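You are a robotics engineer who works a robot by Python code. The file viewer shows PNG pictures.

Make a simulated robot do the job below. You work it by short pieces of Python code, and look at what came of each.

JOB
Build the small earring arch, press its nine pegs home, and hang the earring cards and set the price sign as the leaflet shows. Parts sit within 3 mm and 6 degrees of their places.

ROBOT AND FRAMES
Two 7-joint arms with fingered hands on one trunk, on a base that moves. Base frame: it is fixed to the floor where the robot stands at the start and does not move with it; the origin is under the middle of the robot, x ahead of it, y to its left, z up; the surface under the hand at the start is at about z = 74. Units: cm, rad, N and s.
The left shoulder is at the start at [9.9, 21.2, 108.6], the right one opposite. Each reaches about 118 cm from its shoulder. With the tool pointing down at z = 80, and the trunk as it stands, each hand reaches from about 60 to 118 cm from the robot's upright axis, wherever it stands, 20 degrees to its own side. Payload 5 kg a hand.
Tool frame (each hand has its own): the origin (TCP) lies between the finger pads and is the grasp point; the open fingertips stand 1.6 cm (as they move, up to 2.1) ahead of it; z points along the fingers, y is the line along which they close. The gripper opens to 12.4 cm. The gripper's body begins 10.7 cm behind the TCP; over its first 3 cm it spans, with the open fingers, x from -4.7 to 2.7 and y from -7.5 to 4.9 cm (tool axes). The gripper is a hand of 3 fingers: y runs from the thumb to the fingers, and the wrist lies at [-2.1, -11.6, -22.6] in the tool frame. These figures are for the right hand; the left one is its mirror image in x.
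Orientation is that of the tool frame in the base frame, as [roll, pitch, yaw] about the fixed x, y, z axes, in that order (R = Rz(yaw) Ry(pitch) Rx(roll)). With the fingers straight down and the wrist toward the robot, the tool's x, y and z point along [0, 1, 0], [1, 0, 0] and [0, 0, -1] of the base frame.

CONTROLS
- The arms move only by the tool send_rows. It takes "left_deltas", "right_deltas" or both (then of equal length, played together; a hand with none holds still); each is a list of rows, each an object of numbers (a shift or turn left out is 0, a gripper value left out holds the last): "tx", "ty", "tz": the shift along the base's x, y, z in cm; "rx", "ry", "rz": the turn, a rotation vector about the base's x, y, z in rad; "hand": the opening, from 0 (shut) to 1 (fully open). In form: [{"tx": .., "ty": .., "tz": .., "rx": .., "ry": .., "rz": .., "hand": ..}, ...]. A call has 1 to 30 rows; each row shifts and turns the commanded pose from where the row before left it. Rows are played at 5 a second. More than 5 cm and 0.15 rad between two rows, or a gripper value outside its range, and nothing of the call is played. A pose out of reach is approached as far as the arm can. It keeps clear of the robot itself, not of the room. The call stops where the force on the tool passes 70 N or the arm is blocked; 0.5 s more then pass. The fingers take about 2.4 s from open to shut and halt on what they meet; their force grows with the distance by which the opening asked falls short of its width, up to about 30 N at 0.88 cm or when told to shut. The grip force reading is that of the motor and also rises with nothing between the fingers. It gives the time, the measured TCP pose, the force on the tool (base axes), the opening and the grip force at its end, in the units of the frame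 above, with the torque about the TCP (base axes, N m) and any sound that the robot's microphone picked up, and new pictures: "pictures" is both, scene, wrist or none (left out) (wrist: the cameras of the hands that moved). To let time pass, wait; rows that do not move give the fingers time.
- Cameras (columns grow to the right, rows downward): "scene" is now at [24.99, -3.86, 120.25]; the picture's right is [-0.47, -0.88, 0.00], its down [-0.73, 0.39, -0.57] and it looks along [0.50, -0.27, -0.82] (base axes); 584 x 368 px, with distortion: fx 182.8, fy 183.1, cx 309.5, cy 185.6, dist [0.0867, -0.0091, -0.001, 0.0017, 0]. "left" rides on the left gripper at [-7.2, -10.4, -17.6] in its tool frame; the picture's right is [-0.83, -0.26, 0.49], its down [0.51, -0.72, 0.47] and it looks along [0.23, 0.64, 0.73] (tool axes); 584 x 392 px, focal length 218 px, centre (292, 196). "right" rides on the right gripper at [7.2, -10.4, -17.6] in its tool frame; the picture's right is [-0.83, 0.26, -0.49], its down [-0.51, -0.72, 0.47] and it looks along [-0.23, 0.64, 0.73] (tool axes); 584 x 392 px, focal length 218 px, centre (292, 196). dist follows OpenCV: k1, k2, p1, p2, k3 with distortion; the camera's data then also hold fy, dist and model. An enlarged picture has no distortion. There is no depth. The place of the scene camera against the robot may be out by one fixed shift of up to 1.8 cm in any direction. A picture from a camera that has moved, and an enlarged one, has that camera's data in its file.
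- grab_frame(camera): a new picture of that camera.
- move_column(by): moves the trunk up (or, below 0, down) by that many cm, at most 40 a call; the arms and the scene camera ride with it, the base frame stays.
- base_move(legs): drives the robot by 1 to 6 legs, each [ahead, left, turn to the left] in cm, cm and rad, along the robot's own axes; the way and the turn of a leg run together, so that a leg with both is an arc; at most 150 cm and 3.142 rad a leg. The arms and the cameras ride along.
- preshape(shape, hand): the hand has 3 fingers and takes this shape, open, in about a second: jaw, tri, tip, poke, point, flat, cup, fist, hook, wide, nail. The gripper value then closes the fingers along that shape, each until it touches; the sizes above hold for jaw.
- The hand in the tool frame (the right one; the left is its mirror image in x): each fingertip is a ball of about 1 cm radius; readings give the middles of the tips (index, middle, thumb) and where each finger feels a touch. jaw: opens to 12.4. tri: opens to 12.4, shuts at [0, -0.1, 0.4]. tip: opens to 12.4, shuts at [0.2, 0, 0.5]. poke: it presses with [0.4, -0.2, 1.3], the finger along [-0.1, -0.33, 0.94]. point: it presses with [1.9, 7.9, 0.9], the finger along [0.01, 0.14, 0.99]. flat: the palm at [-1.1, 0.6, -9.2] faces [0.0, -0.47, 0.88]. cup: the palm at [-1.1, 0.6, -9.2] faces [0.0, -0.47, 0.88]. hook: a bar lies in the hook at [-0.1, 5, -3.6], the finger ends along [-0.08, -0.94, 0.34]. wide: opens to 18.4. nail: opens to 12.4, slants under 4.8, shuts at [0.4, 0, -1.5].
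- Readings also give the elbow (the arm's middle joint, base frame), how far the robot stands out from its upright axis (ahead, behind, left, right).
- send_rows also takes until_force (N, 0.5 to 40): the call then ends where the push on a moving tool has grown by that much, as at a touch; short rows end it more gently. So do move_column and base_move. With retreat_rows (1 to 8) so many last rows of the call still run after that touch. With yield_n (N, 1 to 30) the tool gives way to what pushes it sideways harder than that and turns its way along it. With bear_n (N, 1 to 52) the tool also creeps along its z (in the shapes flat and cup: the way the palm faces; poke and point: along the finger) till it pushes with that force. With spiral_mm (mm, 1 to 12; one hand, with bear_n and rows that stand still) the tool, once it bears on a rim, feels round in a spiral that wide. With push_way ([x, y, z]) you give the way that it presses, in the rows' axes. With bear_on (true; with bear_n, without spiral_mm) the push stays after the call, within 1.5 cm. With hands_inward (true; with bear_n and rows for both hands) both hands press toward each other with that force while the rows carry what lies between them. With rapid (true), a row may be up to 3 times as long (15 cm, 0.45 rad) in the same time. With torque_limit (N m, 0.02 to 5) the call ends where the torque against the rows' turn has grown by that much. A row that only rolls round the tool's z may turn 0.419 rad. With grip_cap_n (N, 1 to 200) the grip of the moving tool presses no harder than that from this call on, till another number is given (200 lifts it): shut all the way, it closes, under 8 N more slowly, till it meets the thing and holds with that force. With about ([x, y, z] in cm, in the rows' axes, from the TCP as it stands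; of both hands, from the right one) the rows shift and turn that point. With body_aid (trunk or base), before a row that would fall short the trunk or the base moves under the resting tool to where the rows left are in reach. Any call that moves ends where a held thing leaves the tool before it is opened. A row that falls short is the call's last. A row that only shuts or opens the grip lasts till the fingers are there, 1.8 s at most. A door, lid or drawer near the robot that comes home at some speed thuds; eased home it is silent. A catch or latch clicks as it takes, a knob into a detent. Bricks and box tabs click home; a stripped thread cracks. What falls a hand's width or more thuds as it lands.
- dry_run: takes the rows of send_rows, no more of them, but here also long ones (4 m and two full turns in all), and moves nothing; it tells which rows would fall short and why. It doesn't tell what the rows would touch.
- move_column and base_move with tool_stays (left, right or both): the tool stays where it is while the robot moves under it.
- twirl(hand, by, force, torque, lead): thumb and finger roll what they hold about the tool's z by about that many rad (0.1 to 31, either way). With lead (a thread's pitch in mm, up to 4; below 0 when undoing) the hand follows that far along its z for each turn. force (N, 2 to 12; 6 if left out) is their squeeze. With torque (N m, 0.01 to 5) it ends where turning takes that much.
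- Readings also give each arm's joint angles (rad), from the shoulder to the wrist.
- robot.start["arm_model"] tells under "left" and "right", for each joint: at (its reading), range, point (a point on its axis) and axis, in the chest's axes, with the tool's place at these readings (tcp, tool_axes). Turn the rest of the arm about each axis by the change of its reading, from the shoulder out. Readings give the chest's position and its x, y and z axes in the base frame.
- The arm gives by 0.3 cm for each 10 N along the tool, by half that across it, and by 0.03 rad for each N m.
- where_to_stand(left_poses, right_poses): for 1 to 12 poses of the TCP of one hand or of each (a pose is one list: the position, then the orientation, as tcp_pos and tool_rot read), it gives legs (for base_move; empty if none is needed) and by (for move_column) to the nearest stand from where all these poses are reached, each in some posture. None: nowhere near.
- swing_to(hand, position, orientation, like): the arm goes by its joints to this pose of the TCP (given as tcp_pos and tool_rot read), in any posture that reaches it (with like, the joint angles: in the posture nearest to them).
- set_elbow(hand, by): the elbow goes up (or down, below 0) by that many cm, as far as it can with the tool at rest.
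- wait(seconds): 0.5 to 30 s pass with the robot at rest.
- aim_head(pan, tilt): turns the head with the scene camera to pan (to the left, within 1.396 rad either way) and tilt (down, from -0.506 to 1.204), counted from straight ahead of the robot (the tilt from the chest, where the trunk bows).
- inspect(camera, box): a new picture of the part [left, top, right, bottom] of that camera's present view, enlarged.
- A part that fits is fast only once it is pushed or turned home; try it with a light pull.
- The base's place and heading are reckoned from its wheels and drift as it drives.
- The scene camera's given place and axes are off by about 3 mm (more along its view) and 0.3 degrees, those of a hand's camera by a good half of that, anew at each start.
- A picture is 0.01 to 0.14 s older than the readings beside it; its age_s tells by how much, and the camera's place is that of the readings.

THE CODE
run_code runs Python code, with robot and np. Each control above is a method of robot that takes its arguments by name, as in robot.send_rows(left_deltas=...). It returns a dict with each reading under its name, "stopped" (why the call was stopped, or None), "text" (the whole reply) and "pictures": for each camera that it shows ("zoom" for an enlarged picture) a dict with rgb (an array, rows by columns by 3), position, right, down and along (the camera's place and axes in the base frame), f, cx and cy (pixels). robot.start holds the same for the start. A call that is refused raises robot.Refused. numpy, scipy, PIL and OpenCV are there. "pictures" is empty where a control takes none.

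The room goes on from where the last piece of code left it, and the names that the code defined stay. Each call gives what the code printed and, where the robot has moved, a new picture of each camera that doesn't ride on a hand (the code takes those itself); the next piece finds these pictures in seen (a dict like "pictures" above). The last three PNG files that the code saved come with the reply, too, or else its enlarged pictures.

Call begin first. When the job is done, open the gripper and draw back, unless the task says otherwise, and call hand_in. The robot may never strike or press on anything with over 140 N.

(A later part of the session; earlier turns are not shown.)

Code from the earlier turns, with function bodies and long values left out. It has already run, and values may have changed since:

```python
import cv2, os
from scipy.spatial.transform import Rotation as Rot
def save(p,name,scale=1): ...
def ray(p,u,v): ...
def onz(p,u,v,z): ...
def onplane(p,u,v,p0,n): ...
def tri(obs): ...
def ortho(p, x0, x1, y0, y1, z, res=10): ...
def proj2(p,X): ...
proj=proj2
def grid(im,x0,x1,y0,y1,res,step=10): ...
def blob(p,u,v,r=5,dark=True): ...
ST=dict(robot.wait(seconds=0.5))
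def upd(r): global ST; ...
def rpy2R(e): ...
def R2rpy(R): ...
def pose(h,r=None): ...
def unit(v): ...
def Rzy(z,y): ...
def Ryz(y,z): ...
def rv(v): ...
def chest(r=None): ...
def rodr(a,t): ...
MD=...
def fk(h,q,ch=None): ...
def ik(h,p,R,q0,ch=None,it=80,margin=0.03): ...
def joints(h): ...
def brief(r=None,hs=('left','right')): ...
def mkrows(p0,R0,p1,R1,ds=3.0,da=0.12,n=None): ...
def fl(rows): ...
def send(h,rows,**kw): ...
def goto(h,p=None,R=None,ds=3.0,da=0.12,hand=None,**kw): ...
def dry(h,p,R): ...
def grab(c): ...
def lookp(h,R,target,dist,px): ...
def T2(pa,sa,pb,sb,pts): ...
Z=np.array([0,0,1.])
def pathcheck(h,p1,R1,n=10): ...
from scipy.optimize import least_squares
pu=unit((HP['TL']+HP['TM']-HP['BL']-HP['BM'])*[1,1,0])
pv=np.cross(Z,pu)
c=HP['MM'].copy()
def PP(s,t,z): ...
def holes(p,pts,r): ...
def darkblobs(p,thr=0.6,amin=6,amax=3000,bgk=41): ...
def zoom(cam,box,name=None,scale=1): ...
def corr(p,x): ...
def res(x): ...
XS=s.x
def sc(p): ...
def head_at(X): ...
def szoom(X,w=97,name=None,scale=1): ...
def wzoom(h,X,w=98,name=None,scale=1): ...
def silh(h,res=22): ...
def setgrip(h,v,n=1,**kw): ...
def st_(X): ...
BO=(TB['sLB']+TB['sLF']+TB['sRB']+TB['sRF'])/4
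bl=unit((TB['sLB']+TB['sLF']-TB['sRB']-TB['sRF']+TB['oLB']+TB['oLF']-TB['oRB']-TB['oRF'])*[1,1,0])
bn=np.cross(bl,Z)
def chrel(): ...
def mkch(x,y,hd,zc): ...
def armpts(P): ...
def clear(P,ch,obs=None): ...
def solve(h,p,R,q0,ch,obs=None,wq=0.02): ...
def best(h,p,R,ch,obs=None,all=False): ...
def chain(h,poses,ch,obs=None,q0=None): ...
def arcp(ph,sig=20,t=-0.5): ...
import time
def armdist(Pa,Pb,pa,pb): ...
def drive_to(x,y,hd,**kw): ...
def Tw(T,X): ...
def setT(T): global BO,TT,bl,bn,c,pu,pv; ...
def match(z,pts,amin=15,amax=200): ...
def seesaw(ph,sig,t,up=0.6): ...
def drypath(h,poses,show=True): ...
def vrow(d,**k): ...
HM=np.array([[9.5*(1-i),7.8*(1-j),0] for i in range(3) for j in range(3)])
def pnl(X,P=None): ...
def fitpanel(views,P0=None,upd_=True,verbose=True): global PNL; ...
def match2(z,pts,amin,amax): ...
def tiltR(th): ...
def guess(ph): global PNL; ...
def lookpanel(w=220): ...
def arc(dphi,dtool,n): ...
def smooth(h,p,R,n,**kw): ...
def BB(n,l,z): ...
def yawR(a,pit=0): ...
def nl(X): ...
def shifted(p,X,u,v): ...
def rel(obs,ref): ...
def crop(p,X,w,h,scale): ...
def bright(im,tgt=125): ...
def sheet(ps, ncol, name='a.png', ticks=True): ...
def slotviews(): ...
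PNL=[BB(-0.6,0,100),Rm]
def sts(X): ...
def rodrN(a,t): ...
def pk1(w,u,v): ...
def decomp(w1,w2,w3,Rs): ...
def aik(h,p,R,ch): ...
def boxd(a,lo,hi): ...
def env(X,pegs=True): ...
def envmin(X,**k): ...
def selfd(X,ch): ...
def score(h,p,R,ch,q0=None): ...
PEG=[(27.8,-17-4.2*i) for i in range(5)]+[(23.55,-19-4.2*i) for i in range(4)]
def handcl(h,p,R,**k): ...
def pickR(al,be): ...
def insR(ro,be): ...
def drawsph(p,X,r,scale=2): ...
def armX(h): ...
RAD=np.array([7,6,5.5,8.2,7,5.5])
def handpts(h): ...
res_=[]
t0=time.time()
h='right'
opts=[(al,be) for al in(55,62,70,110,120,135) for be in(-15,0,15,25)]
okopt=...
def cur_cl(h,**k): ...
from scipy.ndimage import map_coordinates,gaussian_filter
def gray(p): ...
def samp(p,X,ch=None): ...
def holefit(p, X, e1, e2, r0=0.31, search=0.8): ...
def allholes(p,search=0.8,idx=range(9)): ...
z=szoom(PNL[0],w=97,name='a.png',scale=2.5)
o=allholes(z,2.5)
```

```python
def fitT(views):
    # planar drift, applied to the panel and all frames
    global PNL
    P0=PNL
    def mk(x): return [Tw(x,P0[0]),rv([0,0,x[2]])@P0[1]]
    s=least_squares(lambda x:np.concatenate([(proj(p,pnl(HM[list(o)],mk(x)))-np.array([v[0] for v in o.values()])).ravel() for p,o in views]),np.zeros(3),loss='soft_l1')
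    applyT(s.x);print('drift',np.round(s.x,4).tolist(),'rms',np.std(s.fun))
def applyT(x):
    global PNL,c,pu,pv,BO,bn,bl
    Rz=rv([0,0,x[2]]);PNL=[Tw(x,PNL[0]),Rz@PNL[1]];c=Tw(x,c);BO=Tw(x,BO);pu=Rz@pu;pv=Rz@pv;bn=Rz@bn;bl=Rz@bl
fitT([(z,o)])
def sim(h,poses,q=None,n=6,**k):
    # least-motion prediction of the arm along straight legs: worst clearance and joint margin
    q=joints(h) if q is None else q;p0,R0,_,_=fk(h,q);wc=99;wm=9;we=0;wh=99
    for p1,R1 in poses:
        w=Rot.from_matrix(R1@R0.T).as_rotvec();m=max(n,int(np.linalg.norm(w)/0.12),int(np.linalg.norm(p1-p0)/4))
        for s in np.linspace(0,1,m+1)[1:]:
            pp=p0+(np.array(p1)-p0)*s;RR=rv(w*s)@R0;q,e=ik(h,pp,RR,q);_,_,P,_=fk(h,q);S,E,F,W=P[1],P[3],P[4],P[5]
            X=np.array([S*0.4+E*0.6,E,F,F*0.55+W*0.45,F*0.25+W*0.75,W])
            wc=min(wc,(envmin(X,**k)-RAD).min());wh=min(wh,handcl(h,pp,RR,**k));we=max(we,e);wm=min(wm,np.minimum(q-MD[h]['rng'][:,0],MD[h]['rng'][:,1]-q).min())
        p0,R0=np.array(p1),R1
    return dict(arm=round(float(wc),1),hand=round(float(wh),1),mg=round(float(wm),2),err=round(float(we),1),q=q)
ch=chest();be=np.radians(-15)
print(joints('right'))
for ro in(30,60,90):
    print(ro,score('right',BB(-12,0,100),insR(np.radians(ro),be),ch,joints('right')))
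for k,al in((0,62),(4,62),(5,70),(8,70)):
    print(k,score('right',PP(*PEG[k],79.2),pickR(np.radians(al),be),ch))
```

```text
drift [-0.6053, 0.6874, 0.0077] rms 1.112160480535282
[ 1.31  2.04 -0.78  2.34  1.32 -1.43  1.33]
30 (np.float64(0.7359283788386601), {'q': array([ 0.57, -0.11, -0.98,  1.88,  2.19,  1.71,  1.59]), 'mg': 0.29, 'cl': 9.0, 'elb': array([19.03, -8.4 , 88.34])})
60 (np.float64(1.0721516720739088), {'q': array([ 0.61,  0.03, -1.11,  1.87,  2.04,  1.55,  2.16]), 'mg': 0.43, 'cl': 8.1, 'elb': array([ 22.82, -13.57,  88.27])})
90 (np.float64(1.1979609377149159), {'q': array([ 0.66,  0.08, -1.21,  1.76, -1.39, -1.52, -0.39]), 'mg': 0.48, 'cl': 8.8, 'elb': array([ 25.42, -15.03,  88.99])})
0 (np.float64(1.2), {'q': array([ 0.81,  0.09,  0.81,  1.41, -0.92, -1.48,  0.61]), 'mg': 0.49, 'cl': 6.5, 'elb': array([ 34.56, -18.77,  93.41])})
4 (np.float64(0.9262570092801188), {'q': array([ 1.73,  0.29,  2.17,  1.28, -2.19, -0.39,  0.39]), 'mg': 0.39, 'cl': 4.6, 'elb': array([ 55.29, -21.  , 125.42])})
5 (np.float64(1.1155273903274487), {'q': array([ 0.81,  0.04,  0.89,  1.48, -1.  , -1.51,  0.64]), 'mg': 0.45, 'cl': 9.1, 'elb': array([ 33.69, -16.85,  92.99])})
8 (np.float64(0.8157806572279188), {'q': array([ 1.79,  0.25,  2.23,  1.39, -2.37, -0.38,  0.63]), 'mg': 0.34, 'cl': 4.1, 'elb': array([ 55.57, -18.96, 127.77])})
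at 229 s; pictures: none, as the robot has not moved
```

```python
def fkN(h,Q,ch):
    m=MD[h];cp,cR=ch;N=len(Q);R=np.tile(cR,(N,1,1));t=np.tile(cp,(N,1));P=[]
    for i in range(7):
        P.append(R@m['pt'][i]+t);Ri=rodrN(m['ax'][i],Q[:,i]-m['at'][i]);ti=m['pt'][i]-Ri@m['pt'][i]
        t=(R@ti[...,None])[...,0]+t;R=R@Ri
    S,E,F,W=P[1],P[3],P[4],P[5]
    X=np.stack([S*0.4+E*0.6,E,F,F*0.55+W*0.45,F*0.25+W*0.75,W],1)
    return R@m['tcp']+t,R@m['R'],X
TIPS=np.array([(0,0,1,4.0),(0,0,-3,5.0)])
def spheres(h,Q,ch,tips=True):
    p,R,X=fkN(h,Q,ch);Hp=np.vstack([handpts(h),TIPS]) if tips else handpts(h)
    Hx=p[:,None]+np.einsum('nij,kj->nki',R,Hp[:,:3])
    return np.concatenate([X,Hx],1),np.concatenate([RAD,Hp[:,3]]),p,R
def qclear(h,Q,ch=None,tips=True,**k):
    ch=ch or chest();Q=np.atleast_2d(Q);X,r,p,R=spheres(h,Q,ch,tips)
    e=(envmin(X,**k)-r).min(1);s=(selfd(X[:,1:],ch)-r[1:]).min(1)+3
    o='left' if h=='right' else 'right';Y,ry,_,_=spheres(o,joints(o)[None],ch)
    a=(np.linalg.norm(X[:,:,None]-Y[0][None,None],axis=-1)-r[:,None]-ry[None]).min((1,2))-2
    return np.minimum(np.minimum(e,s),a)
def lin(a,b,st=0.04): return np.linspace(a,b,max(2,int(np.abs(np.array(b)-a).max()/st)+2))
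def sols(h,p,R,ch=None,mgmin=0.2,clmin=3,tips=False,**k):
    ch=ch or chest();o=aik(h,p,R,ch)
    if o is None: return np.zeros((0,7)),np.zeros(0),np.zeros(0)
    Q,mg,X=o;cl=qclear(h,Q,ch,tips=tips,**k);ok=(mg>mgmin)&(cl>clmin);return Q[ok],mg[ok],cl[ok]
rng_=np.random.default_rng(0)
def plan(h,q0,q1,need=4,tries=400,**k):
    ch=chest();c0=min(need,qclear(h,q0,ch,**k)[0]-0.3,qclear(h,q1,ch,**k)[0]-0.3)
    def okseg(a,b):
        Q=lin(a,b);d=np.minimum(np.abs(Q-q0).max(1),np.abs(Q-q1).max(1))
        return (qclear(h,Q,ch,**k)>np.minimum(need,c0+8*d)).all()
    if okseg(q0,q1): return [q0,q1]
    lo,hi=MD[h]['rng'].T;bst=None
    for t in range(tries):
        sg=0.2+0.7*t/tries;nv=1 if t<tries/2 else 2
        V_=[np.clip(q0+(q1-q0)*a+rng_.normal(0,sg,7),lo+0.15,hi-0.15) for a in np.sort(rng_.uniform(0.2,0.8,nv))]
        P=[q0]+V_+[q1];L=sum(np.linalg.norm(P[i+1]-P[i]) for i in range(len(P)-1))
        if bst is not None and L>bst[0]: continue
        if (qclear(h,np.array(V_),ch,**k)>need).all() and all(okseg(P[i],P[i+1]) for i in range(len(P)-1)): bst=(L,P)
        if bst is not None and t>120: break
    return None if bst is None else bst[1]
def swingq(h,q):
    p,R,_,_=fk(h,q)
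    r=upd(robot.swing_to(hand=h,position=[float(a) for a in p],orientation=R2rpy(R),like=[float(a) for a in q]))
    return r
def runpath(h,P,maxdq=0.7,verbose=False):
    for a,b in zip(P[:-1],P[1:]):
        n=int(np.ceil(np.abs(b-a).max()/maxdq))
        for q in np.linspace(a,b,n+1)[1:]:
            r=swingq(h,q);e=np.abs(joints(h)-q).max()
            if verbose: print('  t',r['t'],'dq',round(e,3),r['stopped'],chrel()[1])
            if r['stopped'] or e>0.25: raise RuntimeError(f'swing off: {r["stopped"]} {joints(h)} {q}')
def travel(h,p,R,like=None,need=4,mgmin=0.25,verbose=False,**k):
    Q,mg,cl=sols(h,p,R,mgmin=mgmin,clmin=1.5,**k)
    if not len(Q): raise RuntimeError('no solution')
    q0=joints(h);ref=q0 if like is None else np.array(like)
    cs=np.linalg.norm(Q-ref,axis=1)*(1 if like is None else 3)-3*np.minimum(mg,0.5)-0.25*np.minimum(cl,7)
    for i in np.argsort(cs)[:3]:
        P=plan(h,q0,Q[i],need,**k)
        if P is not None:
            if verbose: print('path',np.array(P))
            runpath(h,P,verbose=verbose);return Q[i]
    raise RuntimeError('no path')
for k,al in((0,62),(2,62),(4,62),(5,70),(8,70)):
    Q,mg,cl=sols('right',PP(*PEG[k],79.2),pickR(np.radians(al),be),mgmin=0.15,clmin=1.5)
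    X=fkN('right',Q,ch)[2];ac=(envmin(X)-RAD).min(1)
    print('peg',k,'hand',round(handcl('right',PP(*PEG[k],79.2),pickR(np.radians(al),be)),1))
    for i in range(0,len(Q),3): print('   ',Q[i],round(mg[i],2),round(ac[i],1))
Q,mg,cl=sols('right',BB(-12,0,100),insR(np.radians(90),be),mgmin=0.15)
for i in range(0,len(Q),3): print('ins',Q[i],round(mg[i],2),round(cl[i],1))
```

```text
peg 0 hand 2.6
    [ 1.85  1.14 -2.3   1.41  1.12 -1.31  2.02] 0.26 5.8
    [ 1.46  1.22 -1.74  1.41  0.95 -1.46  1.93] 0.55 3.0
    [ 0.56  0.51  0.26  1.41 -0.3  -1.78  1.04] 0.22 3.1
    [ 0.62  0.36  0.44  1.41 -0.52 -1.71  0.87] 0.29 5.9
    [ 0.71  0.22  0.62  1.41 -0.73 -1.61  0.73] 0.4 6.5
    [ 0.81  0.09  0.81  1.41 -0.92 -1.48  0.61] 0.49 6.5
    [ 0.94 -0.01  1.01  1.41 -1.1  -1.33  0.51] 0.39 6.5
    [ 1.09 -0.08  1.22  1.41 -1.27 -1.17  0.44] 0.32 6.5
    [ 1.25 -0.12  1.44  1.41 -1.45 -1.    0.4 ] 0.28 6.5
    [ 1.41 -0.12  1.66  1.41 -1.64 -0.82  0.4 ] 0.28 6.5
    [ 1.57 -0.09  1.89  1.41 -1.86 -0.65  0.44] 0.31 6.5
    [ 1.72 -0.02  2.1   1.41 -2.18 -0.49  0.58] 0.38 6.5
    [ 1.85  0.07  2.3   1.41 -2.66 -0.37  0.9 ] 0.2 6.5
    [ 1.61  1.2  -1.94  1.41 -2.14  1.41 -1.18] 0.6 3.9
    [ 0.6   0.41  0.38  1.41  2.69  1.74 -2.22] 0.17 4.9
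    [ 0.67  0.26  0.56  1.41  2.48  1.65 -2.37] 0.36 6.5
    [ 0.77  0.13  0.74  1.41  2.29  1.53 -2.5 ] 0.48 6.5
    [ 0.9   0.02  0.94  1.41  2.1   1.38 -2.6 ] 0.4 6.5
    [ 1.04 -0.06  1.15  1.41  1.93  1.23 -2.68] 0.33 6.5
    [ 1.19 -0.11  1.36  1.41  1.76  1.06 -2.73] 0.27 6.5
    [ 1.35 -0.13  1.59  1.41  1.57  0.88 -2.75] 0.25 6.5
    [ 1.52 -0.1   1.81  1.41  1.36  0.71 -2.72] 0.28 6.5
    [ 1.67 -0.05  2.03  1.41  1.08  0.54 -2.62] 0.35 6.5
    [ 1.81  0.04  2.23  1.41  0.67  0.41 -2.37] 0.33 6.5
    [-0.98  2.39  0.03  1.41  1.6  -0.86  2.12] 0.17 6.5
    [-0.98  2.39  0.03  1.41 -1.54  0.86 -1.02] 0.17 6.5
peg 2 hand 2.6
    [ 1.84  1.25 -2.3   1.36  1.09 -1.24  1.92] 0.27 3.6
    [ 0.69  0.29  0.72  1.36 -0.68 -1.53  0.65] 0.47 2.1
    [ 0.81  0.18  0.9   1.36 -0.87 -1.41  0.53] 0.58 4.2
    [ 0.95  0.09  1.09  1.36 -1.05 -1.27  0.43] 0.49 5.4
    [ 1.09  0.03  1.29  1.36 -1.22 -1.12  0.35] 0.43 6.4
    [ 1.25  0.    1.49  1.36 -1.39 -0.96  0.3 ] 0.41 6.5
    [ 1.41  0.01  1.7   1.36 -1.57 -0.79  0.28] 0.41 6.5
    [ 1.56  0.05  1.91  1.36 -1.8  -0.62  0.31] 0.45 6.5
    [ 1.71  0.11  2.1   1.36 -2.1  -0.46  0.43] 0.46 6.5
    [ 1.84  0.21  2.29  1.36 -2.59 -0.33  0.74] 0.27 6.5
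    [ 1.53  1.3  -1.86  1.36 -2.17  1.34 -1.29] 0.67 2.3
    [ 0.77  0.21  0.84  1.36  2.33  1.46 -2.57] 0.43 3.8
    [ 0.9   0.12  1.02  1.36  2.15  1.32 -2.68] 0.32 5.0
    [ 1.04  0.05  1.22  1.36  1.98  1.17 -2.77] 0.23 6.1
    [ 1.2   0.01  1.43  1.36  1.81  1.01 -2.83] 0.17 6.5
    [ 1.56  0.05  1.91  1.36  1.35  0.62 -2.83] 0.17 6.5
    [ 1.71  0.11  2.1   1.36  1.04  0.46 -2.71] 0.29 6.5
    [ 1.84  0.21  2.29  1.36  0.55  0.33 -2.4 ] 0.27 6.5
    [-0.98  2.39 -0.15  1.36  1.69 -0.69  2.04] 0.18 6.5
    [-0.97  2.23  0.05  1.36  1.49 -0.86  2.04] 0.19 6.2
    [-0.98  2.39 -0.15  1.36 -1.45  0.69 -1.1 ] 0.18 6.5
    [-0.97  2.23  0.05  1.36 -1.65  0.86 -1.1 ] 0.19 6.2
peg 4 hand 2.6
    [ 1.78  1.33 -2.24  1.28  1.07 -1.16  1.8 ] 0.32 2.7
    [ 1.15  0.15  1.42  1.28 -1.23 -1.02  0.25] 0.55 1.7
    [ 1.3   0.14  1.61  1.28 -1.41 -0.86  0.2 ] 0.54 2.6
    [ 1.45  0.16  1.8   1.28 -1.6  -0.7   0.19] 0.57 3.4
    [ 1.6   0.21  1.99  1.28 -1.84 -0.54  0.23] 0.58 4.1
    [ 1.73  0.29  2.17  1.28 -2.19 -0.39  0.39] 0.39 4.6
    [ 1.78  1.33 -2.24  1.28 -2.08  1.16 -1.35] 0.32 2.7
    [ 1.69  0.26  2.11  1.28  1.09  0.44 -2.83] 0.18 4.5
    [ 1.82  0.35  2.29  1.28  0.61  0.32 -2.54] 0.28 4.9
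    [-1.    2.33 -0.24  1.28  1.76 -0.59  1.91] 0.16 5.3
    [-0.96  2.18 -0.05  1.28  1.54 -0.75  1.93] 0.19 4.9
    [-0.98  2.03  0.18  1.28  1.35 -0.91  1.91] 0.17 4.2
    [-0.97  2.23 -0.11  1.28 -1.53  0.69 -1.21] 0.18 5.1
    [-0.97  2.08  0.1   1.28 -1.73  0.86 -1.22] 0.18 4.5
peg 5 hand 4.7
    [ 1.9   1.2  -2.37  1.48  1.17 -1.35  2.14] 0.2 4.8
    [ 1.44  1.28 -1.73  1.48  1.   -1.52  2.05] 0.49 2.0
    [ 0.59  0.3   0.53  1.48 -0.6  -1.78  0.9 ] 0.23 5.4
    [ 0.69  0.16  0.71  1.48 -0.81 -1.66  0.75] 0.35 7.9
    [ 0.81  0.04  0.89  1.48 -1.   -1.51  0.64] 0.45 9.1
    [ 0.95 -0.05  1.09  1.48 -1.17 -1.35  0.56] 0.35 9.1
    [ 1.11 -0.11  1.3   1.48 -1.34 -1.18  0.5 ] 0.29 9.1
    [ 1.28 -0.14  1.52  1.48 -1.52 -1.    0.47] 0.26 8.9
    [ 1.45 -0.13  1.75  1.48 -1.71 -0.81  0.48] 0.28 6.7
    [ 1.62 -0.08  1.96  1.48 -1.95 -0.64  0.55] 0.32 7.1
    [ 1.77  0.    2.17  1.48 -2.29 -0.48  0.73] 0.4 9.1
    [ 1.9   1.2  -2.37  1.48 -1.97  1.35 -1.  ] 0.2 4.8
    [ 1.44  1.28 -1.73  1.48 -2.15  1.52 -1.09] 0.49 2.0
    [ 0.59  0.3   0.53  1.48  2.54  1.78 -2.25] 0.23 5.4
    [ 0.69  0.16  0.71  1.48  2.33  1.66 -2.39] 0.35 7.9
    [ 0.81  0.04  0.89  1.48  2.14  1.51 -2.5 ] 0.45 9.1
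    [ 0.95 -0.05  1.09  1.48  1.97  1.35 -2.59] 0.35 9.1
    [ 1.11 -0.11  1.3   1.48  1.8   1.18 -2.65] 0.29 9.1
    [ 1.28 -0.14  1.52  1.48  1.62  1.   -2.67] 0.26 8.9
    [ 1.45 -0.13  1.75  1.48  1.43  0.81 -2.66] 0.28 6.7
    [ 1.62 -0.08  1.96  1.48  1.19  0.63 -2.59] 0.32 7.1
    [ 1.77  0.    2.17  1.48  0.85  0.48 -2.41] 0.4 9.1
    [ 1.9   0.11  2.36  1.48  0.32  0.38 -2.04] 0.21 9.1
    [-0.95  2.25  0.12  1.48  1.51 -1.    2.23] 0.2 8.3
    [-0.94  2.37 -0.02  1.48 -1.5   0.88 -0.91] 0.2 9.0
    [-0.96  2.2   0.2   1.48 -1.69  1.06 -0.92] 0.19 7.9
peg 8 hand 4.7
    [ 1.23  0.07  1.54  1.39 -1.39 -0.99  0.33] 0.47 1.7
    [ 1.39  0.08  1.73  1.39 -1.57 -0.81  0.31] 0.48 2.6
    [ 1.55  0.12  1.92  1.39 -1.79 -0.64  0.34] 0.52 3.3
    [ 1.7   0.19  2.11  1.39 -2.09 -0.48  0.46] 0.46 3.8
    [ 1.83  0.28  2.28  1.39 -2.56 -0.35  0.76] 0.28 4.2
    [ 1.34  0.07  1.67  1.39  1.63  0.87 -2.83] 0.18 2.3
    [ 1.5   0.1   1.86  1.39  1.43  0.7  -2.82] 0.19 3.0
    [ 1.65  0.16  2.05  1.39  1.17  0.53 -2.74] 0.27 3.6
    [ 1.79  0.25  2.23  1.39  0.77  0.38 -2.51] 0.34 4.1
    [ 1.91  0.36  2.39  1.39  0.13  0.31 -2.04] 0.17 4.3
    [-0.92  2.26 -0.16  1.39  1.64 -0.75  2.09] 0.23 3.7
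    [-0.9   2.1   0.04  1.39  1.45 -0.92  2.08] 0.25 3.2
    [-0.97  1.94  0.3   1.39  1.28 -1.09  2.04] 0.18 2.3
    [-0.92  2.26 -0.16  1.39 -1.5   0.75 -1.06] 0.23 3.8
    [-0.9   2.1   0.04  1.39 -1.69  0.92 -1.06] 0.25 3.2
    [-0.97  1.94  0.3   1.39 -1.86  1.09 -1.1 ] 0.18 2.3
ins [ 0.98  0.14 -1.54  1.76 -1.11 -1.85 -0.28] 0.16 8.9
ins [ 0.79  0.12 -1.34  1.76 -1.28 -1.65 -0.36] 0.35 8.9
ins [ 0.6   0.05 -1.15  1.76 -1.44 -1.45 -0.4 ] 0.45 7.8
ins [ 0.43 -0.04 -0.97  1.76 -1.6  -1.24 -0.42] 0.36 8.9
ins [ 0.28 -0.16 -0.81  1.76 -1.76 -1.03 -0.39] 0.24 4.1
ins [ 0.79  0.12 -1.34  1.76  1.86  1.65  2.78] 0.22 8.9
ins [ 0.6   0.05 -1.15  1.76  1.7   1.45  2.74] 0.26 7.8
ins [ 0.43 -0.04 -0.97  1.76  1.55  1.24  2.73] 0.28 8.9
ins [ 0.28 -0.16 -0.81  1.76  1.38  1.03  2.75] 0.24 4.1
at 229 s; pictures: none, as the robot has not moved
```

```python
upd(robot.preshape(shape='tip',hand='right'));setgrip('right',0.1,0)
QI=np.array([0.65,0.07,-1.2,1.76,-1.4,-1.5,-0.4])
q=travel('right',BB(-16,-3,100),insR(np.radians(90),be),like=QI,need=5,verbose=True,pegs=False);brief(hs=['right']);print(joints('right'),q,ST['right_fingertips'])
save(grab('right'),'a.png',2)
```

```text
Traceback (most recent call last):
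  File "code75", line 3, in <module>
    q=travel('right',BB(-16,-3,100),insR(np.radians(90),be),like=QI,need=5,verbose=True,pegs=False);brief(hs=['right']);print(joints('right'),q,ST['right_fingertips'])
  File "code74", line 62, in travel
    raise RuntimeError('no path')
RuntimeError: no path
at 233 s; pictures: scene
```

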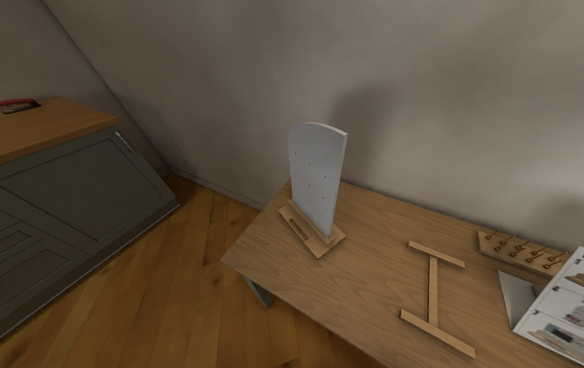

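```python
def plan(h,q0,q1,need=4,tries=1500,**k):
    ch=chest();c0=min(need,qclear(h,q0,ch,**k)[0]-0.3,qclear(h,q1,ch,**k)[0]-0.3);lo,hi=MD[h]['rng'].T
    def okseg(a,b):
        Q=lin(a,b);d=np.minimum(np.abs(Q-q0).max(1),np.abs(Q-q1).max(1))
        return (qclear(h,Q,ch,**k)>np.minimum(need,c0+8*d)).all()
    if okseg(q0,q1): return [q0,q1]
    Wt=np.array([1.5,1.5,1,1.2,0.5,0.5,0.3]);bst=None
    for rep in range(3):
        T=[[(q0,-1)],[(q1,-1)]];P=None
        for it in range(tries):
            a=it%2;A,B=T[a],T[1-a]
            qs=np.clip(q0+(q1-q0)*rng_.uniform()+rng_.normal(0,0.3+it/300,7),lo+0.15,hi-0.15)
            i=np.linalg.norm((np.array([n[0] for n in A])-qs)*Wt,axis=1).argmin();d=qs-A[i][0];qn=A[i][0]+d*min(1,0.6/np.abs(d).max())
            if not okseg(A[i][0],qn): continue
            A.append((qn,i));j=np.linalg.norm((np.array([n[0] for n in B])-qn)*Wt,axis=1).argmin()
            if okseg(qn,B[j][0]):
                def back(Tr,i):
                    o=[]
                    while i>=0: o.append(Tr[i][0]);i=Tr[i][1]
                    return o
                P=back(A,len(A)-1)[::-1]+back(B,j)
                if a==1: P=P[::-1]
                break
        if P is None: continue
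        for it in range(60):
            if len(P)<3: break
            u,v=np.sort(rng_.uniform(0,len(P)-1,2));i,j=int(u),int(v)
            if i==j: continue
            a=P[i]+(P[i+1]-P[i])*(u-i);b=P[j]+(P[j+1]-P[j])*(v-j)
            if okseg(a,b): P=P[:i+1]+[a,b]+P[j+1:]
        out=[P[0]];i=0
        while i<len(P)-1:
            j=next(j for j in range(len(P)-1,i,-1) if j==i+1 or okseg(P[i],P[j]));out.append(P[j]);i=j
        L=sum(np.linalg.norm((out[i+1]-out[i])*Wt) for i in range(len(out)-1))
        if bst is None or L<bst[0]: bst=(L,out)
    return None if bst is None else bst[1]
Q,mg,cl=sols('right',BB(-16,-3,100),insR(np.radians(90),be),pegs=False);qg=Q[np.linalg.norm(Q-QI,axis=1).argmin()]
t0=time.time();P=plan('right',joints('right'),qg,5,pegs=False);print(time.time()-t0,qclear('right',joints('right')),qclear('right',qg,pegs=False));print(np.array(P))
for a,b in zip(P[:-1],P[1:]): print(fkN('right',np.linspace(a,b,4),chest())[0],qclear('right',lin(a,b),pegs=False).min())
```

```text
3.920118808746338 [14.8] [7.97]
[[ 1.31  2.04 -0.78  2.34  1.32 -1.43  1.33]
 [ 0.85  0.79 -1.75  2.34 -0.7  -1.53 -0.21]
 [ 0.81  0.65 -1.76  2.33 -0.79 -1.53 -0.23]
 [ 0.62  0.06 -1.27  1.8  -1.44 -1.57 -0.43]]
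[[ 54.09 -43.51 125.93]
 [ 60.52 -37.78 104.46]
 [ 57.19 -21.2   88.17]
 [ 40.61   1.62  84.25]] 5.147002291518788
[[40.61  1.62 84.25]
 [38.9   3.92 84.5 ]
 [37.14  6.16 84.86]
 [35.35  8.34 85.36]] 5.083303202175946
[[35.35  8.34 85.36]
 [39.43 16.71 90.32]
 [42.27 22.26 95.63]
 [43.94 25.5  99.99]] 5.168051885192334
at 233 s; pictures: none, as the robot has not moved
```

```python
P=plan('right',joints('right'),qg,7.5,pegs=False);print(np.array(P))
runpath('right',P,maxdq=0.5,verbose=True);brief();print(joints('right'),ST['right_fingertips'])
save(grab('right'),'a.png',2)
```

```text
[[ 1.31  2.04 -0.78  2.34  1.32 -1.43  1.33]
 [ 0.96  0.83 -1.02  2.35  1.46 -1.45  1.56]
 [ 1.08  0.31 -1.09  2.32  0.64 -1.33  0.96]
 [ 0.62  0.06 -1.27  1.8  -1.44 -1.57 -0.43]]
  t 234.6 dq 0.059 None 133.81999999999996
  t 236.5 dq 0.026 None 133.95999999999998
  t 238.5 dq 0.007 None 133.90999999999997
  t 240.0 dq 0.029 None 133.90999999999997
  t 241.6 dq 0.228 None 133.95999999999998
  t 243.0 dq 0.172 None 133.91999999999996
  t 244.2 dq 0.228 None 133.78999999999996
  t 245.4 dq 0.33 None 133.80999999999997
Traceback (most recent call last):
  File "code77", line 2, in <module>
    runpath('right',P,maxdq=0.5,verbose=True);brief();print(joints('right'),ST['right_fingertips'])
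    ~~~~~~~^^^^^^^^^^^^^^^^^^^^^^^^^^^^^^^^^^
  File "code74", line 51, in runpath
    if r['stopped'] or e>0.25: raise RuntimeError(f'swing off: {r["stopped"]} {joints(h)} {q}')
                               ^^^^^^^^^^^^^^^^^^^^^^^^^^^^^^^^^^^^^^^^^^^^^^^^^^^^^^^^^^^^^^^^
RuntimeError: swing off: None [ 1.13  0.24 -1.5   2.01 -0.41 -1.64  0.44] [ 0.8   0.16 -1.2   2.01 -0.61 -1.47  0.13]
at 245 s; pictures: scene
```

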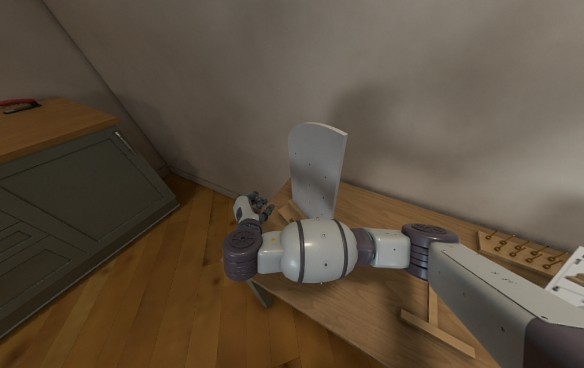

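```python
print(cur_cl('right',pegs=False),ST['right_elbow'],nl(pose('right')[0]))
tg=(BB(-16,-3,100),insR(np.radians(90),be))
print(sim('right',[tg],pegs=False));drypath('right',[tg])
```

```text
(9.0, 17.0) [43.95, -16.27, 102.14] [-15.81   4.62  96.31]
{'arm': 9.0, 'hand': 12.7, 'mg': 0.03, 'err': 0.0, 'q': array([ 1.01,  0.11, -1.65,  1.8 , -1.11, -1.98, -0.3 ])}
every row is in reach
at 245 s; pictures: scene
```

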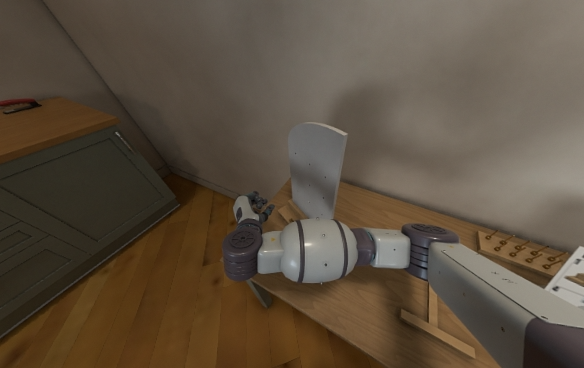

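```python
goto('right',*tg);print(joints('right'),ST['right_elbow'],cur_cl('right',pegs=False))
r=upd(robot.set_elbow(hand='right',by=-8));brief(hs=['right']);print(joints('right'),ST['right_elbow'],cur_cl('right',pegs=False),ST['right_fingertips'])
save(grab('right'),'a.png',2)
```

```text
[ 0.9   0.1  -1.54  1.79 -1.22 -1.87 -0.35] [33.93, -12.68, 93.67] (11.9, 12.6)
R p [43.92 25.67 99.84] rot [0.008, 1.307, -0.593] F [0.5, 0.6, -0.1] M [-0.05, 0.01, 0.01] op 0.94 gf 0.1
  t 249.7 stopped None | 
[ 0.45 -0.01 -1.1   1.79 -1.59 -1.38 -0.43] [14.95, -14.41, 86.35] (8.3, 12.5) [[0.18, 1.58, 0.64], [-1.27, -0.42, -5.63], [-0.02, -1.77, 0.35]]
at 250 s; pictures: scene, a.png
```

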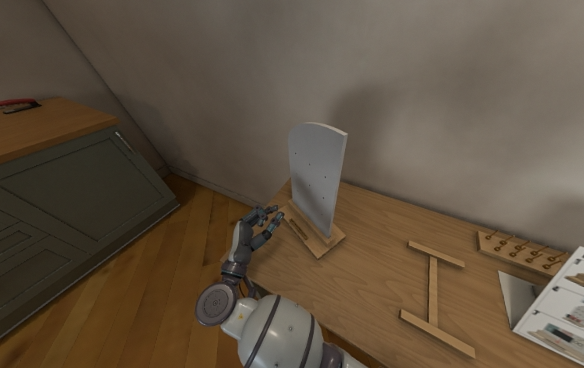

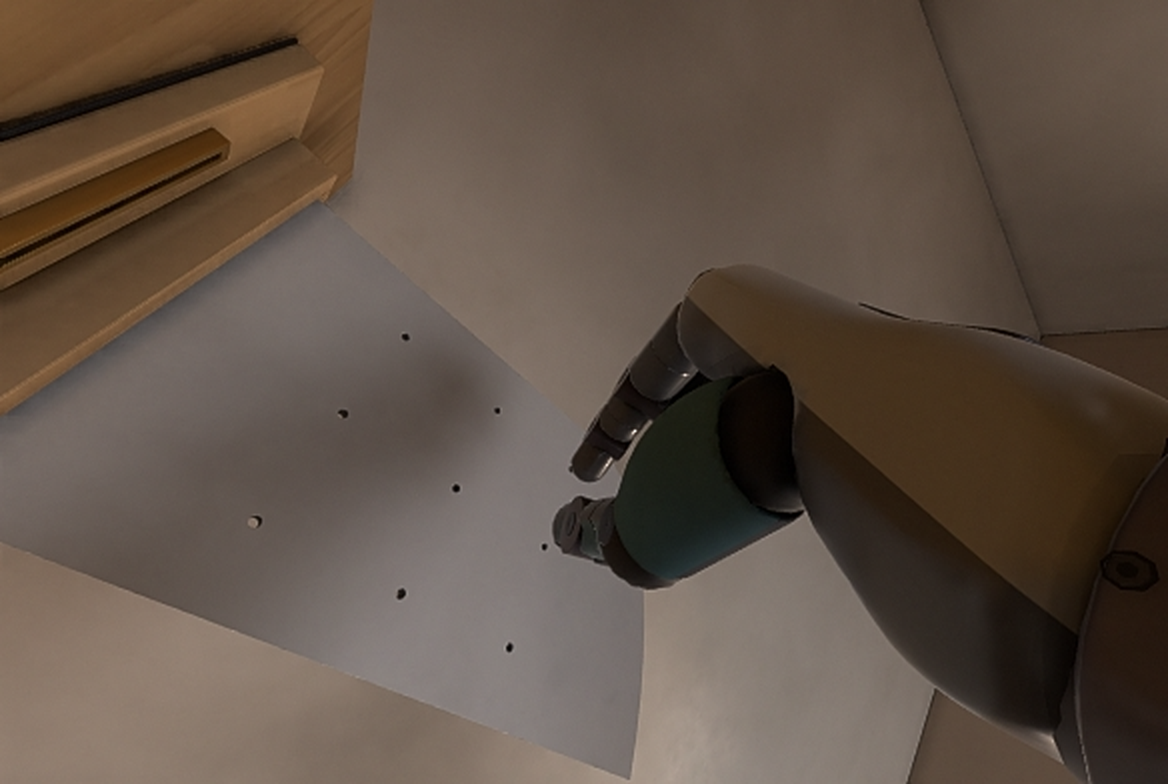

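```python
def zoomat(cam,X,w=98,full=None):
    s_=full if full is not None else grab(cam)
    if cam=='scene': s_=sc(s_)
    u,v=proj(s_,X)[0];H_=368 if cam=='scene' else 392
    if not(5<u<579 and 5<v<H_-5): return None
    k=0.318 if cam=='scene' else 0.336
    return zoom(cam,[u-w/2,v-w*k,u+w/2,v+w*k])
VIEWS=[]
def calview(cam,search=1.2):
    full=grab(cam);obs=[]
    for i in range(9):
        z=zoomat(cam,pnl(HM[i]),full=full)
        if z is None: continue
        o=allholes(sc(z) if cam=='scene' else z,search,[i])
        if i in o:
            zz={k:v for k,v in z.items() if k not in('rgb','_g')};obs.append((zz,i,o[i][0],o[i][1],PNL[1].T@(o[i][3]-pnl(HM[i]))))
    VIEWS.append((cam,obs,ST['robot x, y, heading'][2]));print(cam,[o[1] for o in obs],'r',np.round(np.median([o[3] for o in obs]),3),np.mean([o[4] for o in obs],0),np.std([o[4] for o in obs],0))
def safego(h,poses,arm=3,hand=2,ds=3,da=0.12,**k):
    s=sim(h,poses,**k)
    if s['arm']<arm or s['hand']<hand: raise RuntimeError('tight '+str(s))
    if not drypath(h,poses,False): drypath(h,poses);raise RuntimeError('dry')
    for p,R in poses:
        r=goto(h,p,R,ds=ds,da=da)
        if r['stopped']: raise RuntimeError('stopped')
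calview('right');calview('scene')
for n_,l_,z_,ro,b_ in[(-10,0,106,80,-15),(-12,-4,102,45,-15),(-14,-3,98,15,-15),(-12,-2,95,60,10),(-14,-6,104,100,0)]:
    try:
        safego('right',[(BB(n_,l_,z_),insR(np.radians(ro),np.radians(b_)))],pegs=False);print(joints('right'),cur_cl('right',pegs=False));calview('right')
    except RuntimeError as e: print(e)
```

```text
right [0, 1, 2, 3, 4, 5, 6, 7, 8] r 0.323 [-0.42  0.3  -0.  ] [0.06 0.1  0.  ]
scene [0, 1, 2, 3, 4, 5, 6, 7, 8] r 0.314 [ 0.   -0.01  0.  ] [0.06 0.17 0.  ]
[ 0.5  -0.03 -0.97  1.92 -1.36 -1.29 -0.77] (7.8, 12.1)
right [0, 1, 2, 3, 4, 5, 6, 7, 8] r 0.323 [-0.33  0.12  0.  ] [0.05 0.09 0.  ]
[ 0.51 -0.01 -1.03  2.02 -1.04 -1.62 -1.36] (7.7, 14.1)
right [1, 2, 4, 5, 6, 7, 8] r 0.324 [-0.26  0.51 -0.  ] [0.04 0.14 0.  ]
[ 0.7  -0.04 -1.13  1.88 -0.75 -2.01 -1.6 ] (9.9, 15.9)
numpy/_core/fromnumeric.py:3860: RuntimeWarning: Mean of empty slice.
  return _methods._mean(a, axis=axis, dtype=dtype,
numpy/_core/_methods.py:144: RuntimeWarning: invalid value encountered in scalar divide
  ret = ret.dtype.type(ret / rcount)
numpy/_core/_methods.py:222: RuntimeWarning: Degrees of freedom <= 0 for slice
  ret = _var(a, axis=axis, dtype=dtype, out=out, ddof=ddof,
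numpy/_core/_methods.py:180: RuntimeWarning: invalid value encountered in divide
  arrmean = um.true_divide(arrmean, div, out=arrmean,
numpy/_core/_methods.py:214: RuntimeWarning: invalid value encountered in scalar divide
  ret = ret.dtype.type(ret / rcount)
right [] r nan nan nan
[ 0.65 -0.03 -1.06  1.86 -0.86 -1.79 -0.75] (8.9, 13.9)
right [0, 1, 4, 5, 7, 8] r 0.323 [-0.3   0.34 -0.  ] [0.03 0.09 0.  ]
[ 0.66  0.1  -1.26  2.01 -1.31 -1.67 -0.31] (8.7, 16.1)
right [0, 1, 2, 3, 4, 5, 6, 7, 8] r 0.325 [-0.32  0.27 -0.  ] [0.05 0.09 0.  ]
at 258 s; pictures: scene, 460_zoom.png, 461_zoom.png, 462_zoom.png
```

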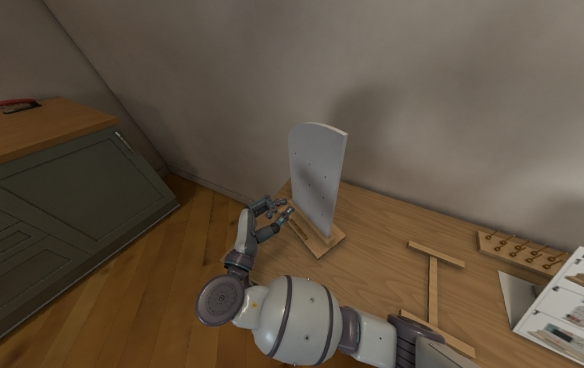

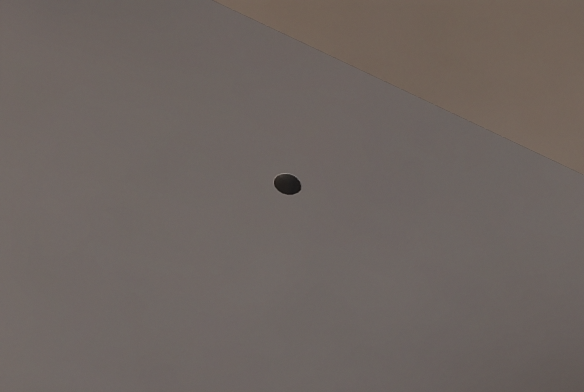

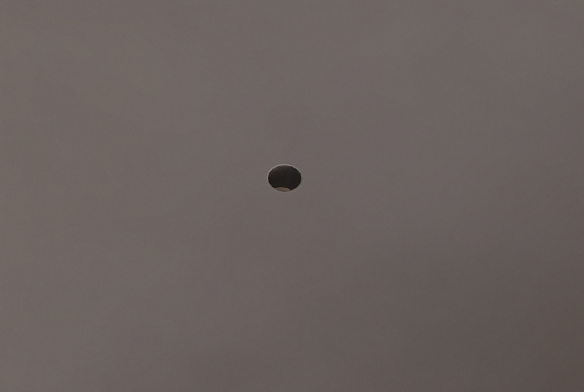

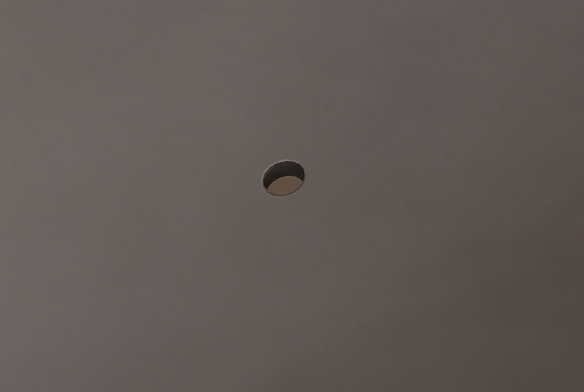

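```python
safego('right',[(BB(-14,-18,100),insR(np.radians(80),be))],pegs=False)
ab=np.arctan2(bn[1],bn[0])
for P_,R_ in[(BB(-20,22,116),yawR(ab+0.2,0.1)),(BB(-14,16,110),yawR(ab-0.1,0.4)),(BB(-12,14,116),yawR(ab+0.7,0.0)),(BB(-10,6,122),yawR(ab,0.0)),(BB(-8,2,131),yawR(ab,0.0)),(BB(0,0,131),yawR(ab,0))]:
    try:
        safego('left',[(P_,R_)],pegs=False,hand=1);print(joints('left'),qclear('left',joints('left'),pegs=False));calview('left')
    except RuntimeError as e: print(e)
```

```text
[ 1.48  1.09 -0.98  1.82  1.52 -1.1  -0.09] [14.8]
left [0, 1, 2, 3, 4, 5, 6, 7, 8] r 0.318 [ 0.28  0.86 -0.  ] [0.08 0.13 0.  ]
[ 1.23  1.07 -0.92  1.86  1.78 -0.76 -0.55] [9.3]
left [0, 1, 2, 3, 4, 5, 6, 7, 8] r 0.318 [-0.06  0.91  0.  ] [0.1  0.13 0.  ]
[ 1.57  0.9  -1.08  2.01  1.05 -1.42  0.77] [6.74]
left [0, 1, 3, 4, 6, 7, 8] r 0.314 [ 0.64  0.61 -0.  ] [0.09 0.19 0.  ]
[ 1.62  0.84 -1.01  1.97  1.48 -1.35  0.11] [4.26]
left [0, 1, 2, 3, 4, 5, 6, 7, 8] r 0.316 [ 0.41  0.52 -0.  ] [0.03 0.15 0.  ]
[ 1.76  0.75 -0.98  1.96  1.55 -1.46  0.24] [4.68]
left [0, 1, 2, 3, 4, 5, 6, 7, 8] r 0.313 [ 0.69  0.61 -0.  ] [0.03 0.17 0.  ]
[ 1.79  0.59 -1.04  1.85  1.47 -1.44  0.28] [0.43]
left [] r nan nan nan
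at 273 s; pictures: scene, 534_zoom.png, 535_zoom.png, 536_zoom.png
```

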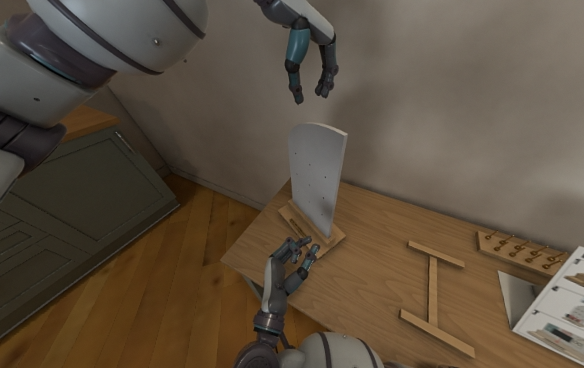

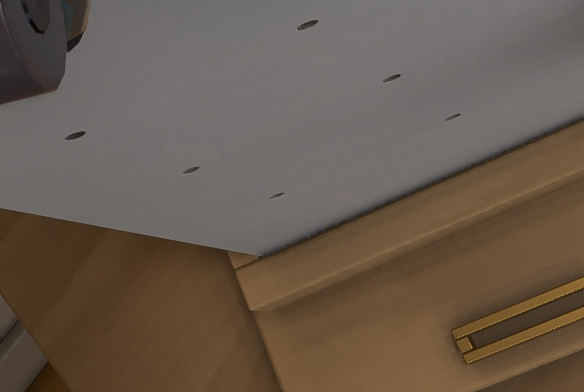

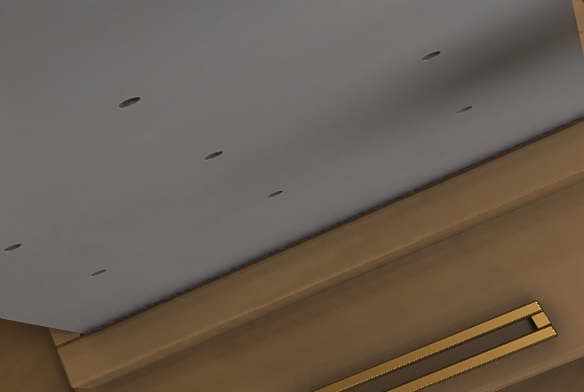

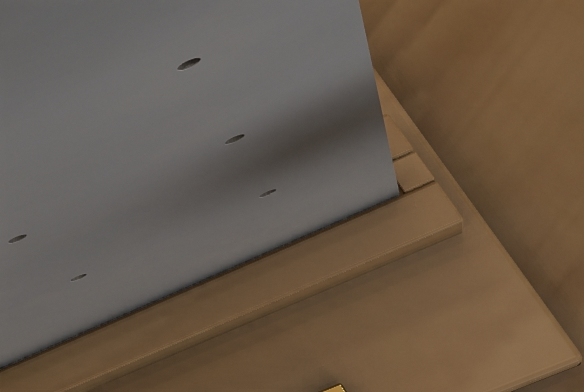

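```python
def mount(p,x):
    q=dict(p);Rc=np.stack([p['right'],p['down'],p['along']],1)
    q['position']=np.array(p['position'])+Rc@x[:3];Rc=Rc@rv(x[3:6]);q['right'],q['down'],q['along']=Rc.T
    return q
def headc(p,x,hd):
    y=np.array(x,float).copy();y[:3]=rv([0,0,hd-0.006])@y[:3];return corr(p,y)
P0=[PNL[0].copy(),PNL[1].copy()]
def unpack(x): return [P0[0]+x[:3],rv(x[3:6])@P0[1]],x[6:12],x[12:18],XS+x[18:27],np.array([1+x[27],1+x[28],1])
def resb(x,split=False):
    P,xl,xr,xs,k=unpack(x);out=[]
    for cam,obs,hd in VIEWS:
        e=[]
        for zz,i,uv,_,_ in obs:
            q=headc(zz,xs,hd) if cam=='scene' else mount(zz,xl if cam=='left' else xr)
            X=pnl(HM[i]*k,P);e.append((proj(q,X)[0]-uv)*np.linalg.norm(X-q['position'])/q['f'])
        out.append(np.array(e).reshape(-1,2))
    if split: return out
    sg=np.array([0.17,0.17,0.25,0.003,0.003,0.003])
    return np.concatenate([np.vstack(out).ravel()/0.03,xl/sg,xr/sg,x[18:21]/0.3,x[21:24]/0.002,x[24:27]/0.1])
s=least_squares(resb,np.zeros(29),loss='soft_l1');P,XL,XR,XS2,kk=unpack(s.x)
print('L',np.round(XL,4).tolist());print('R',np.round(XR,4).tolist());print('S',np.round(s.x[18:27],4).tolist(),kk*[9.5,7.8,0])
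print(nl(P[0]),np.round(P[1],4).tolist())
for (cam,obs,_),e in zip(VIEWS,resb(s.x,True)):
    if len(e): print(cam,np.round(e.mean(0),3).tolist(),np.round(e.std(0),3).tolist())
```

```text
L [0.3797, 0.0187, 0.2132, 0.002, -0.0021, 0.0045]
R [-0.167, -0.7367, 0.6598, -0.0183, -0.0071, -0.0039]
S [0.1646, 0.0321, -0.3314, 0.0037, 0.0014, 0.0011, -0.004, 0.0062, 0.03] [9.49 7.76 0.  ]
[-0.41  0.19 99.94] [[0.0097, 0.553, -0.8331], [-0.0126, 0.8332, 0.5529], [0.9999, 0.0051, 0.015]]
right [0.008, -0.029] [0.044, 0.071]
scene [0.0, 0.0] [0.009, 0.01]
right [0.037, -0.068] [0.037, 0.046]
right [-0.051, -0.02] [0.029, 0.03]
right [0.128, 0.137] [0.071, 0.078]
right [-0.049, 0.025] [0.036, 0.016]
left [-0.024, 0.032] [0.021, 0.032]
left [0.038, -0.066] [0.034, 0.055]
left [0.002, 0.007] [0.021, 0.008]
left [-0.19, 0.029] [0.036, 0.007]
left [0.041, -0.033] [0.007, 0.007]
at 273 s; pictures: none, as the robot has not moved
```

```python
VW=[v for v in VIEWS if len(v[1])>3]
def resb(x,split=False,sp=0.05,sr=0.002):
    P,xl,xr,xs,k=unpack(x);out=[];pri=[]
    for j,(cam,obs,hd) in enumerate(VW):
        e=[];d=x[29+6*j:35+6*j];pri.append(d/np.array([sp]*3+[sr]*3))
        for zz,i,uv,_,_ in obs:
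            q=mount(headc(zz,xs,hd),d) if cam=='scene' else mount(zz,(xl if cam=='left' else xr)+d)
            X=pnl(HM[i]*k,P);e.append((proj(q,X)[0]-uv)*np.linalg.norm(X-q['position'])/q['f'])
        out.append(np.array(e).reshape(-1,2))
    if split: return out
    sg=np.array([0.17,0.17,0.25,0.003,0.003,0.003])
    return np.concatenate([np.vstack(out).ravel()/0.008,xl/sg,xr/sg,x[18:21]/0.3,x[21:24]/0.002,x[24:27]/0.1]+pri)
s=least_squares(resb,np.zeros(29+6*len(VW)),x_scale='jac');P,XL,XR,XS2,kk=unpack(s.x)
print('L',np.round(XL,4).tolist());print('R',np.round(XR,4).tolist());print('S',np.round(s.x[18:27],4).tolist(),kk*[9.5,7.8,0])
print(nl(P[0]),np.round(P[1],4).tolist())
for j,((cam,obs,_),e) in enumerate(zip(VW,resb(s.x,True))):
    print(cam,np.round(e.std(0),3).tolist(),np.round(s.x[29+6*j:35+6*j],4).tolist())
for h in('left','right'):
    g=grab(h);p,R=pose(h);print(h,R.T@(g['position']-p),np.round(R.T@g['along'],4).tolist(),g['f'])
```

```text
L [0.0576, -0.0321, 0.0201, -0.0004, 0.0022, 0.0018]
R [-0.2006, -0.1276, 0.5251, -0.0008, -0.0038, 0.0002]
S [0.0655, -0.0024, 0.019, 0.0003, 0.0002, 0.0002, 0.0001, -0.0066, 0.0037] [9.5 7.8 0. ]
[-0.45  0.18 99.96] [[0.0169, 0.5525, -0.8334], [-0.0108, 0.8335, 0.5524], [0.9998, -0.0003, 0.0201]]
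right [0.005, 0.002] [-0.0532, 0.0582, 0.0779, 0.0005, -0.0, -0.0005]
scene [0.006, 0.004] [0.0, -0.0017, 0.0009, 0.0003, 0.0002, 0.0002]
right [0.006, 0.004] [0.0403, -0.1234, 0.0339, 0.0009, -0.0009, 0.0001]
right [0.001, 0.002] [-0.0408, -0.0045, -0.0409, 0.0005, -0.0012, 0.0006]
right [0.005, 0.002] [0.068, 0.026, -0.0317, -0.0019, 0.0015, -0.0002]
right [0.003, 0.003] [-0.0317, 0.0326, -0.0181, -0.0003, -0.001, 0.0]
left [0.002, 0.002] [0.0019, 0.0835, 0.0389, -0.0003, 0.0004, 0.0012]
left [0.001, 0.002] [0.0161, -0.0329, -0.0625, -0.0002, 0.0017, -0.0005]
left [0.002, 0.002] [-0.0253, 0.0339, 0.0072, -0.0002, 0.0003, 0.0006]
left [0.003, 0.002] [0.0084, 0.0148, 0.027, 0.0002, -0.0023, -0.0004]
left [0.004, 0.003] [0.0038, -0.102, -0.0099, 0.0003, 0.001, -0.0]
left [ -7.21 -10.32 -17.51] [0.2326, 0.6412, 0.7312] 217.8
right [  7.19 -10.51 -17.75] [-0.2304, 0.6397, 0.7334] 217.8
at 273 s; pictures: none, as the robot has not moved
```

```python
XS=XS2.copy();PNL=P
def cal(p,cam): return sc(p) if cam=='scene' else mount(p,XL if cam=='left' else XR)
def zo(cam,X,w=98,full=None):
    s_=cal(full if full is not None else grab(cam),cam)
    u,v=proj(s_,X)[0];k=0.318 if cam=='scene' else 0.336
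    return cal(zoom(cam,[u-w/2,v-w*k,u+w/2,v+w*k]),cam)
# base frame from the panel
bl=unit(PNL[1][:,1]*[1,1,0]);bn=np.cross(bl,Z);BO=pnl([-20.1,0,-0.6]);print(BO)
def runpath(h,P,maxdq=0.5,verbose=False,need=3,**k):
    W=np.vstack([np.linspace(a,b,int(np.ceil(np.abs(b-a).max()/maxdq))+1)[1:] for a,b in zip(P[:-1],P[1:])])
    for q in W:
        c0=min(need,qclear(h,joints(h),**k)[0]-0.5,qclear(h,q,**k)[0]-0.5);cl=qclear(h,lin(joints(h),q),**k).min()
        if cl<c0: raise RuntimeError(f'leg not clear {cl}')
        r=swingq(h,q);e=np.abs(joints(h)-q).max()
        if verbose: print('  t',r['t'],'dq',round(e,2),r['stopped'],joints(h),round(qclear(h,joints(h),**k)[0],1))
        if r['stopped'] or e>0.8: raise RuntimeError(f'swing off: {r["stopped"]} {joints(h)} {q}')
QP=np.array([1.55,0.12,1.92,1.39,-1.79,-0.64,0.34])
Rpk=pickR(np.radians(70),be);PRE=PP(22,-8,95)
Q,mg,cl=sols('right',PRE,Rpk);qg=Q[np.linalg.norm(Q-QP,axis=1).argmin()];print(qg,qclear('right',qg))
P_=plan('right',joints('right'),qg,7,pegs=False);print(np.array(P_))
runpath('right',P_,verbose=True,pegs=False);brief(hs=['right'])
head_at(PP(25,-22,80))
```

```text
[58.74 19.31 79.85]
[ 2.08 -0.2   2.2   1.72 -2.57 -0.56  0.88] [6.29]
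[[ 0.48  0.29 -1.36  2.15 -1.44 -1.68 -0.63]
 [ 0.43  0.37 -1.3   2.2  -1.3  -1.77 -0.54]
 [ 0.41  0.55 -1.05  2.19 -1.39 -1.83 -0.31]
 [ 0.57  0.72 -0.52  2.05 -1.79 -1.69 -0.1 ]
 [ 2.27 -0.21  2.06  1.88 -2.61 -0.41  0.38]
 [ 2.08 -0.2   2.2   1.72 -2.57 -0.56  0.88]]
  t 273.7 dq 0.04 None [ 0.39  0.35 -1.26  2.2  -1.32 -1.73 -0.55] 7.6
  t 275.0 dq 0.04 None [ 0.37  0.53 -1.01  2.19 -1.41 -1.8  -0.31] 7.5
  t 276.3 dq 0.01 None [ 0.5   0.64 -0.79  2.12 -1.59 -1.76 -0.2 ] 8.7
  t 277.6 dq 0.07 None [ 0.61  0.77 -0.58  2.05 -1.76 -1.75 -0.12] 11.0
  t 279.5 dq 0.43 None [ 1.02  0.96 -0.5   2.02 -1.69 -1.91 -0.12] 15.0
  t 281.4 dq 0.49 None [ 1.02  0.89  0.06  1.99 -1.75 -1.75 -0.1 ] 14.2
  t 284.7 dq 0.29 None [ 1.61  0.1   0.93  1.96 -2.49 -0.87  0.37] 14.7
  t 286.1 dq 0.15 None [ 1.8   0.07  1.27  1.94 -2.48 -0.76  0.34] 14.6
  t 287.6 dq 0.5 None [ 1.61 -0.02  1.32  1.9  -1.97 -0.95 -0.04] 10.1
Traceback (most recent call last):
  File "code84", line 21, in <module>
    runpath('right',P_,verbose=True,pegs=False);brief(hs=['right'])
    ~~~~~~~^^^^^^^^^^^^^^^^^^^^^^^^^^^^^^^^^^^^
  File "code84", line 14, in runpath
    r=swingq(h,q);e=np.abs(joints(h)-q).max()
  File "code74", line 43, in swingq
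    r=upd(robot.swing_to(hand=h,position=[float(a) for a in p],orientation=R2rpy(R),like=[float(a) for a in q]))
          ~~~~~~~~~~~~~~^^^^^^^^^^^^^^^^^^^^^^^^^^^^^^^^^^^^^^^^^^^^^^^^^^^^^^^^^^^^^^^^^^^^^^^^^^^^^^^^^^^^^^^
Refused: it found no way there; nothing moved
at 288 s; pictures: scene
```

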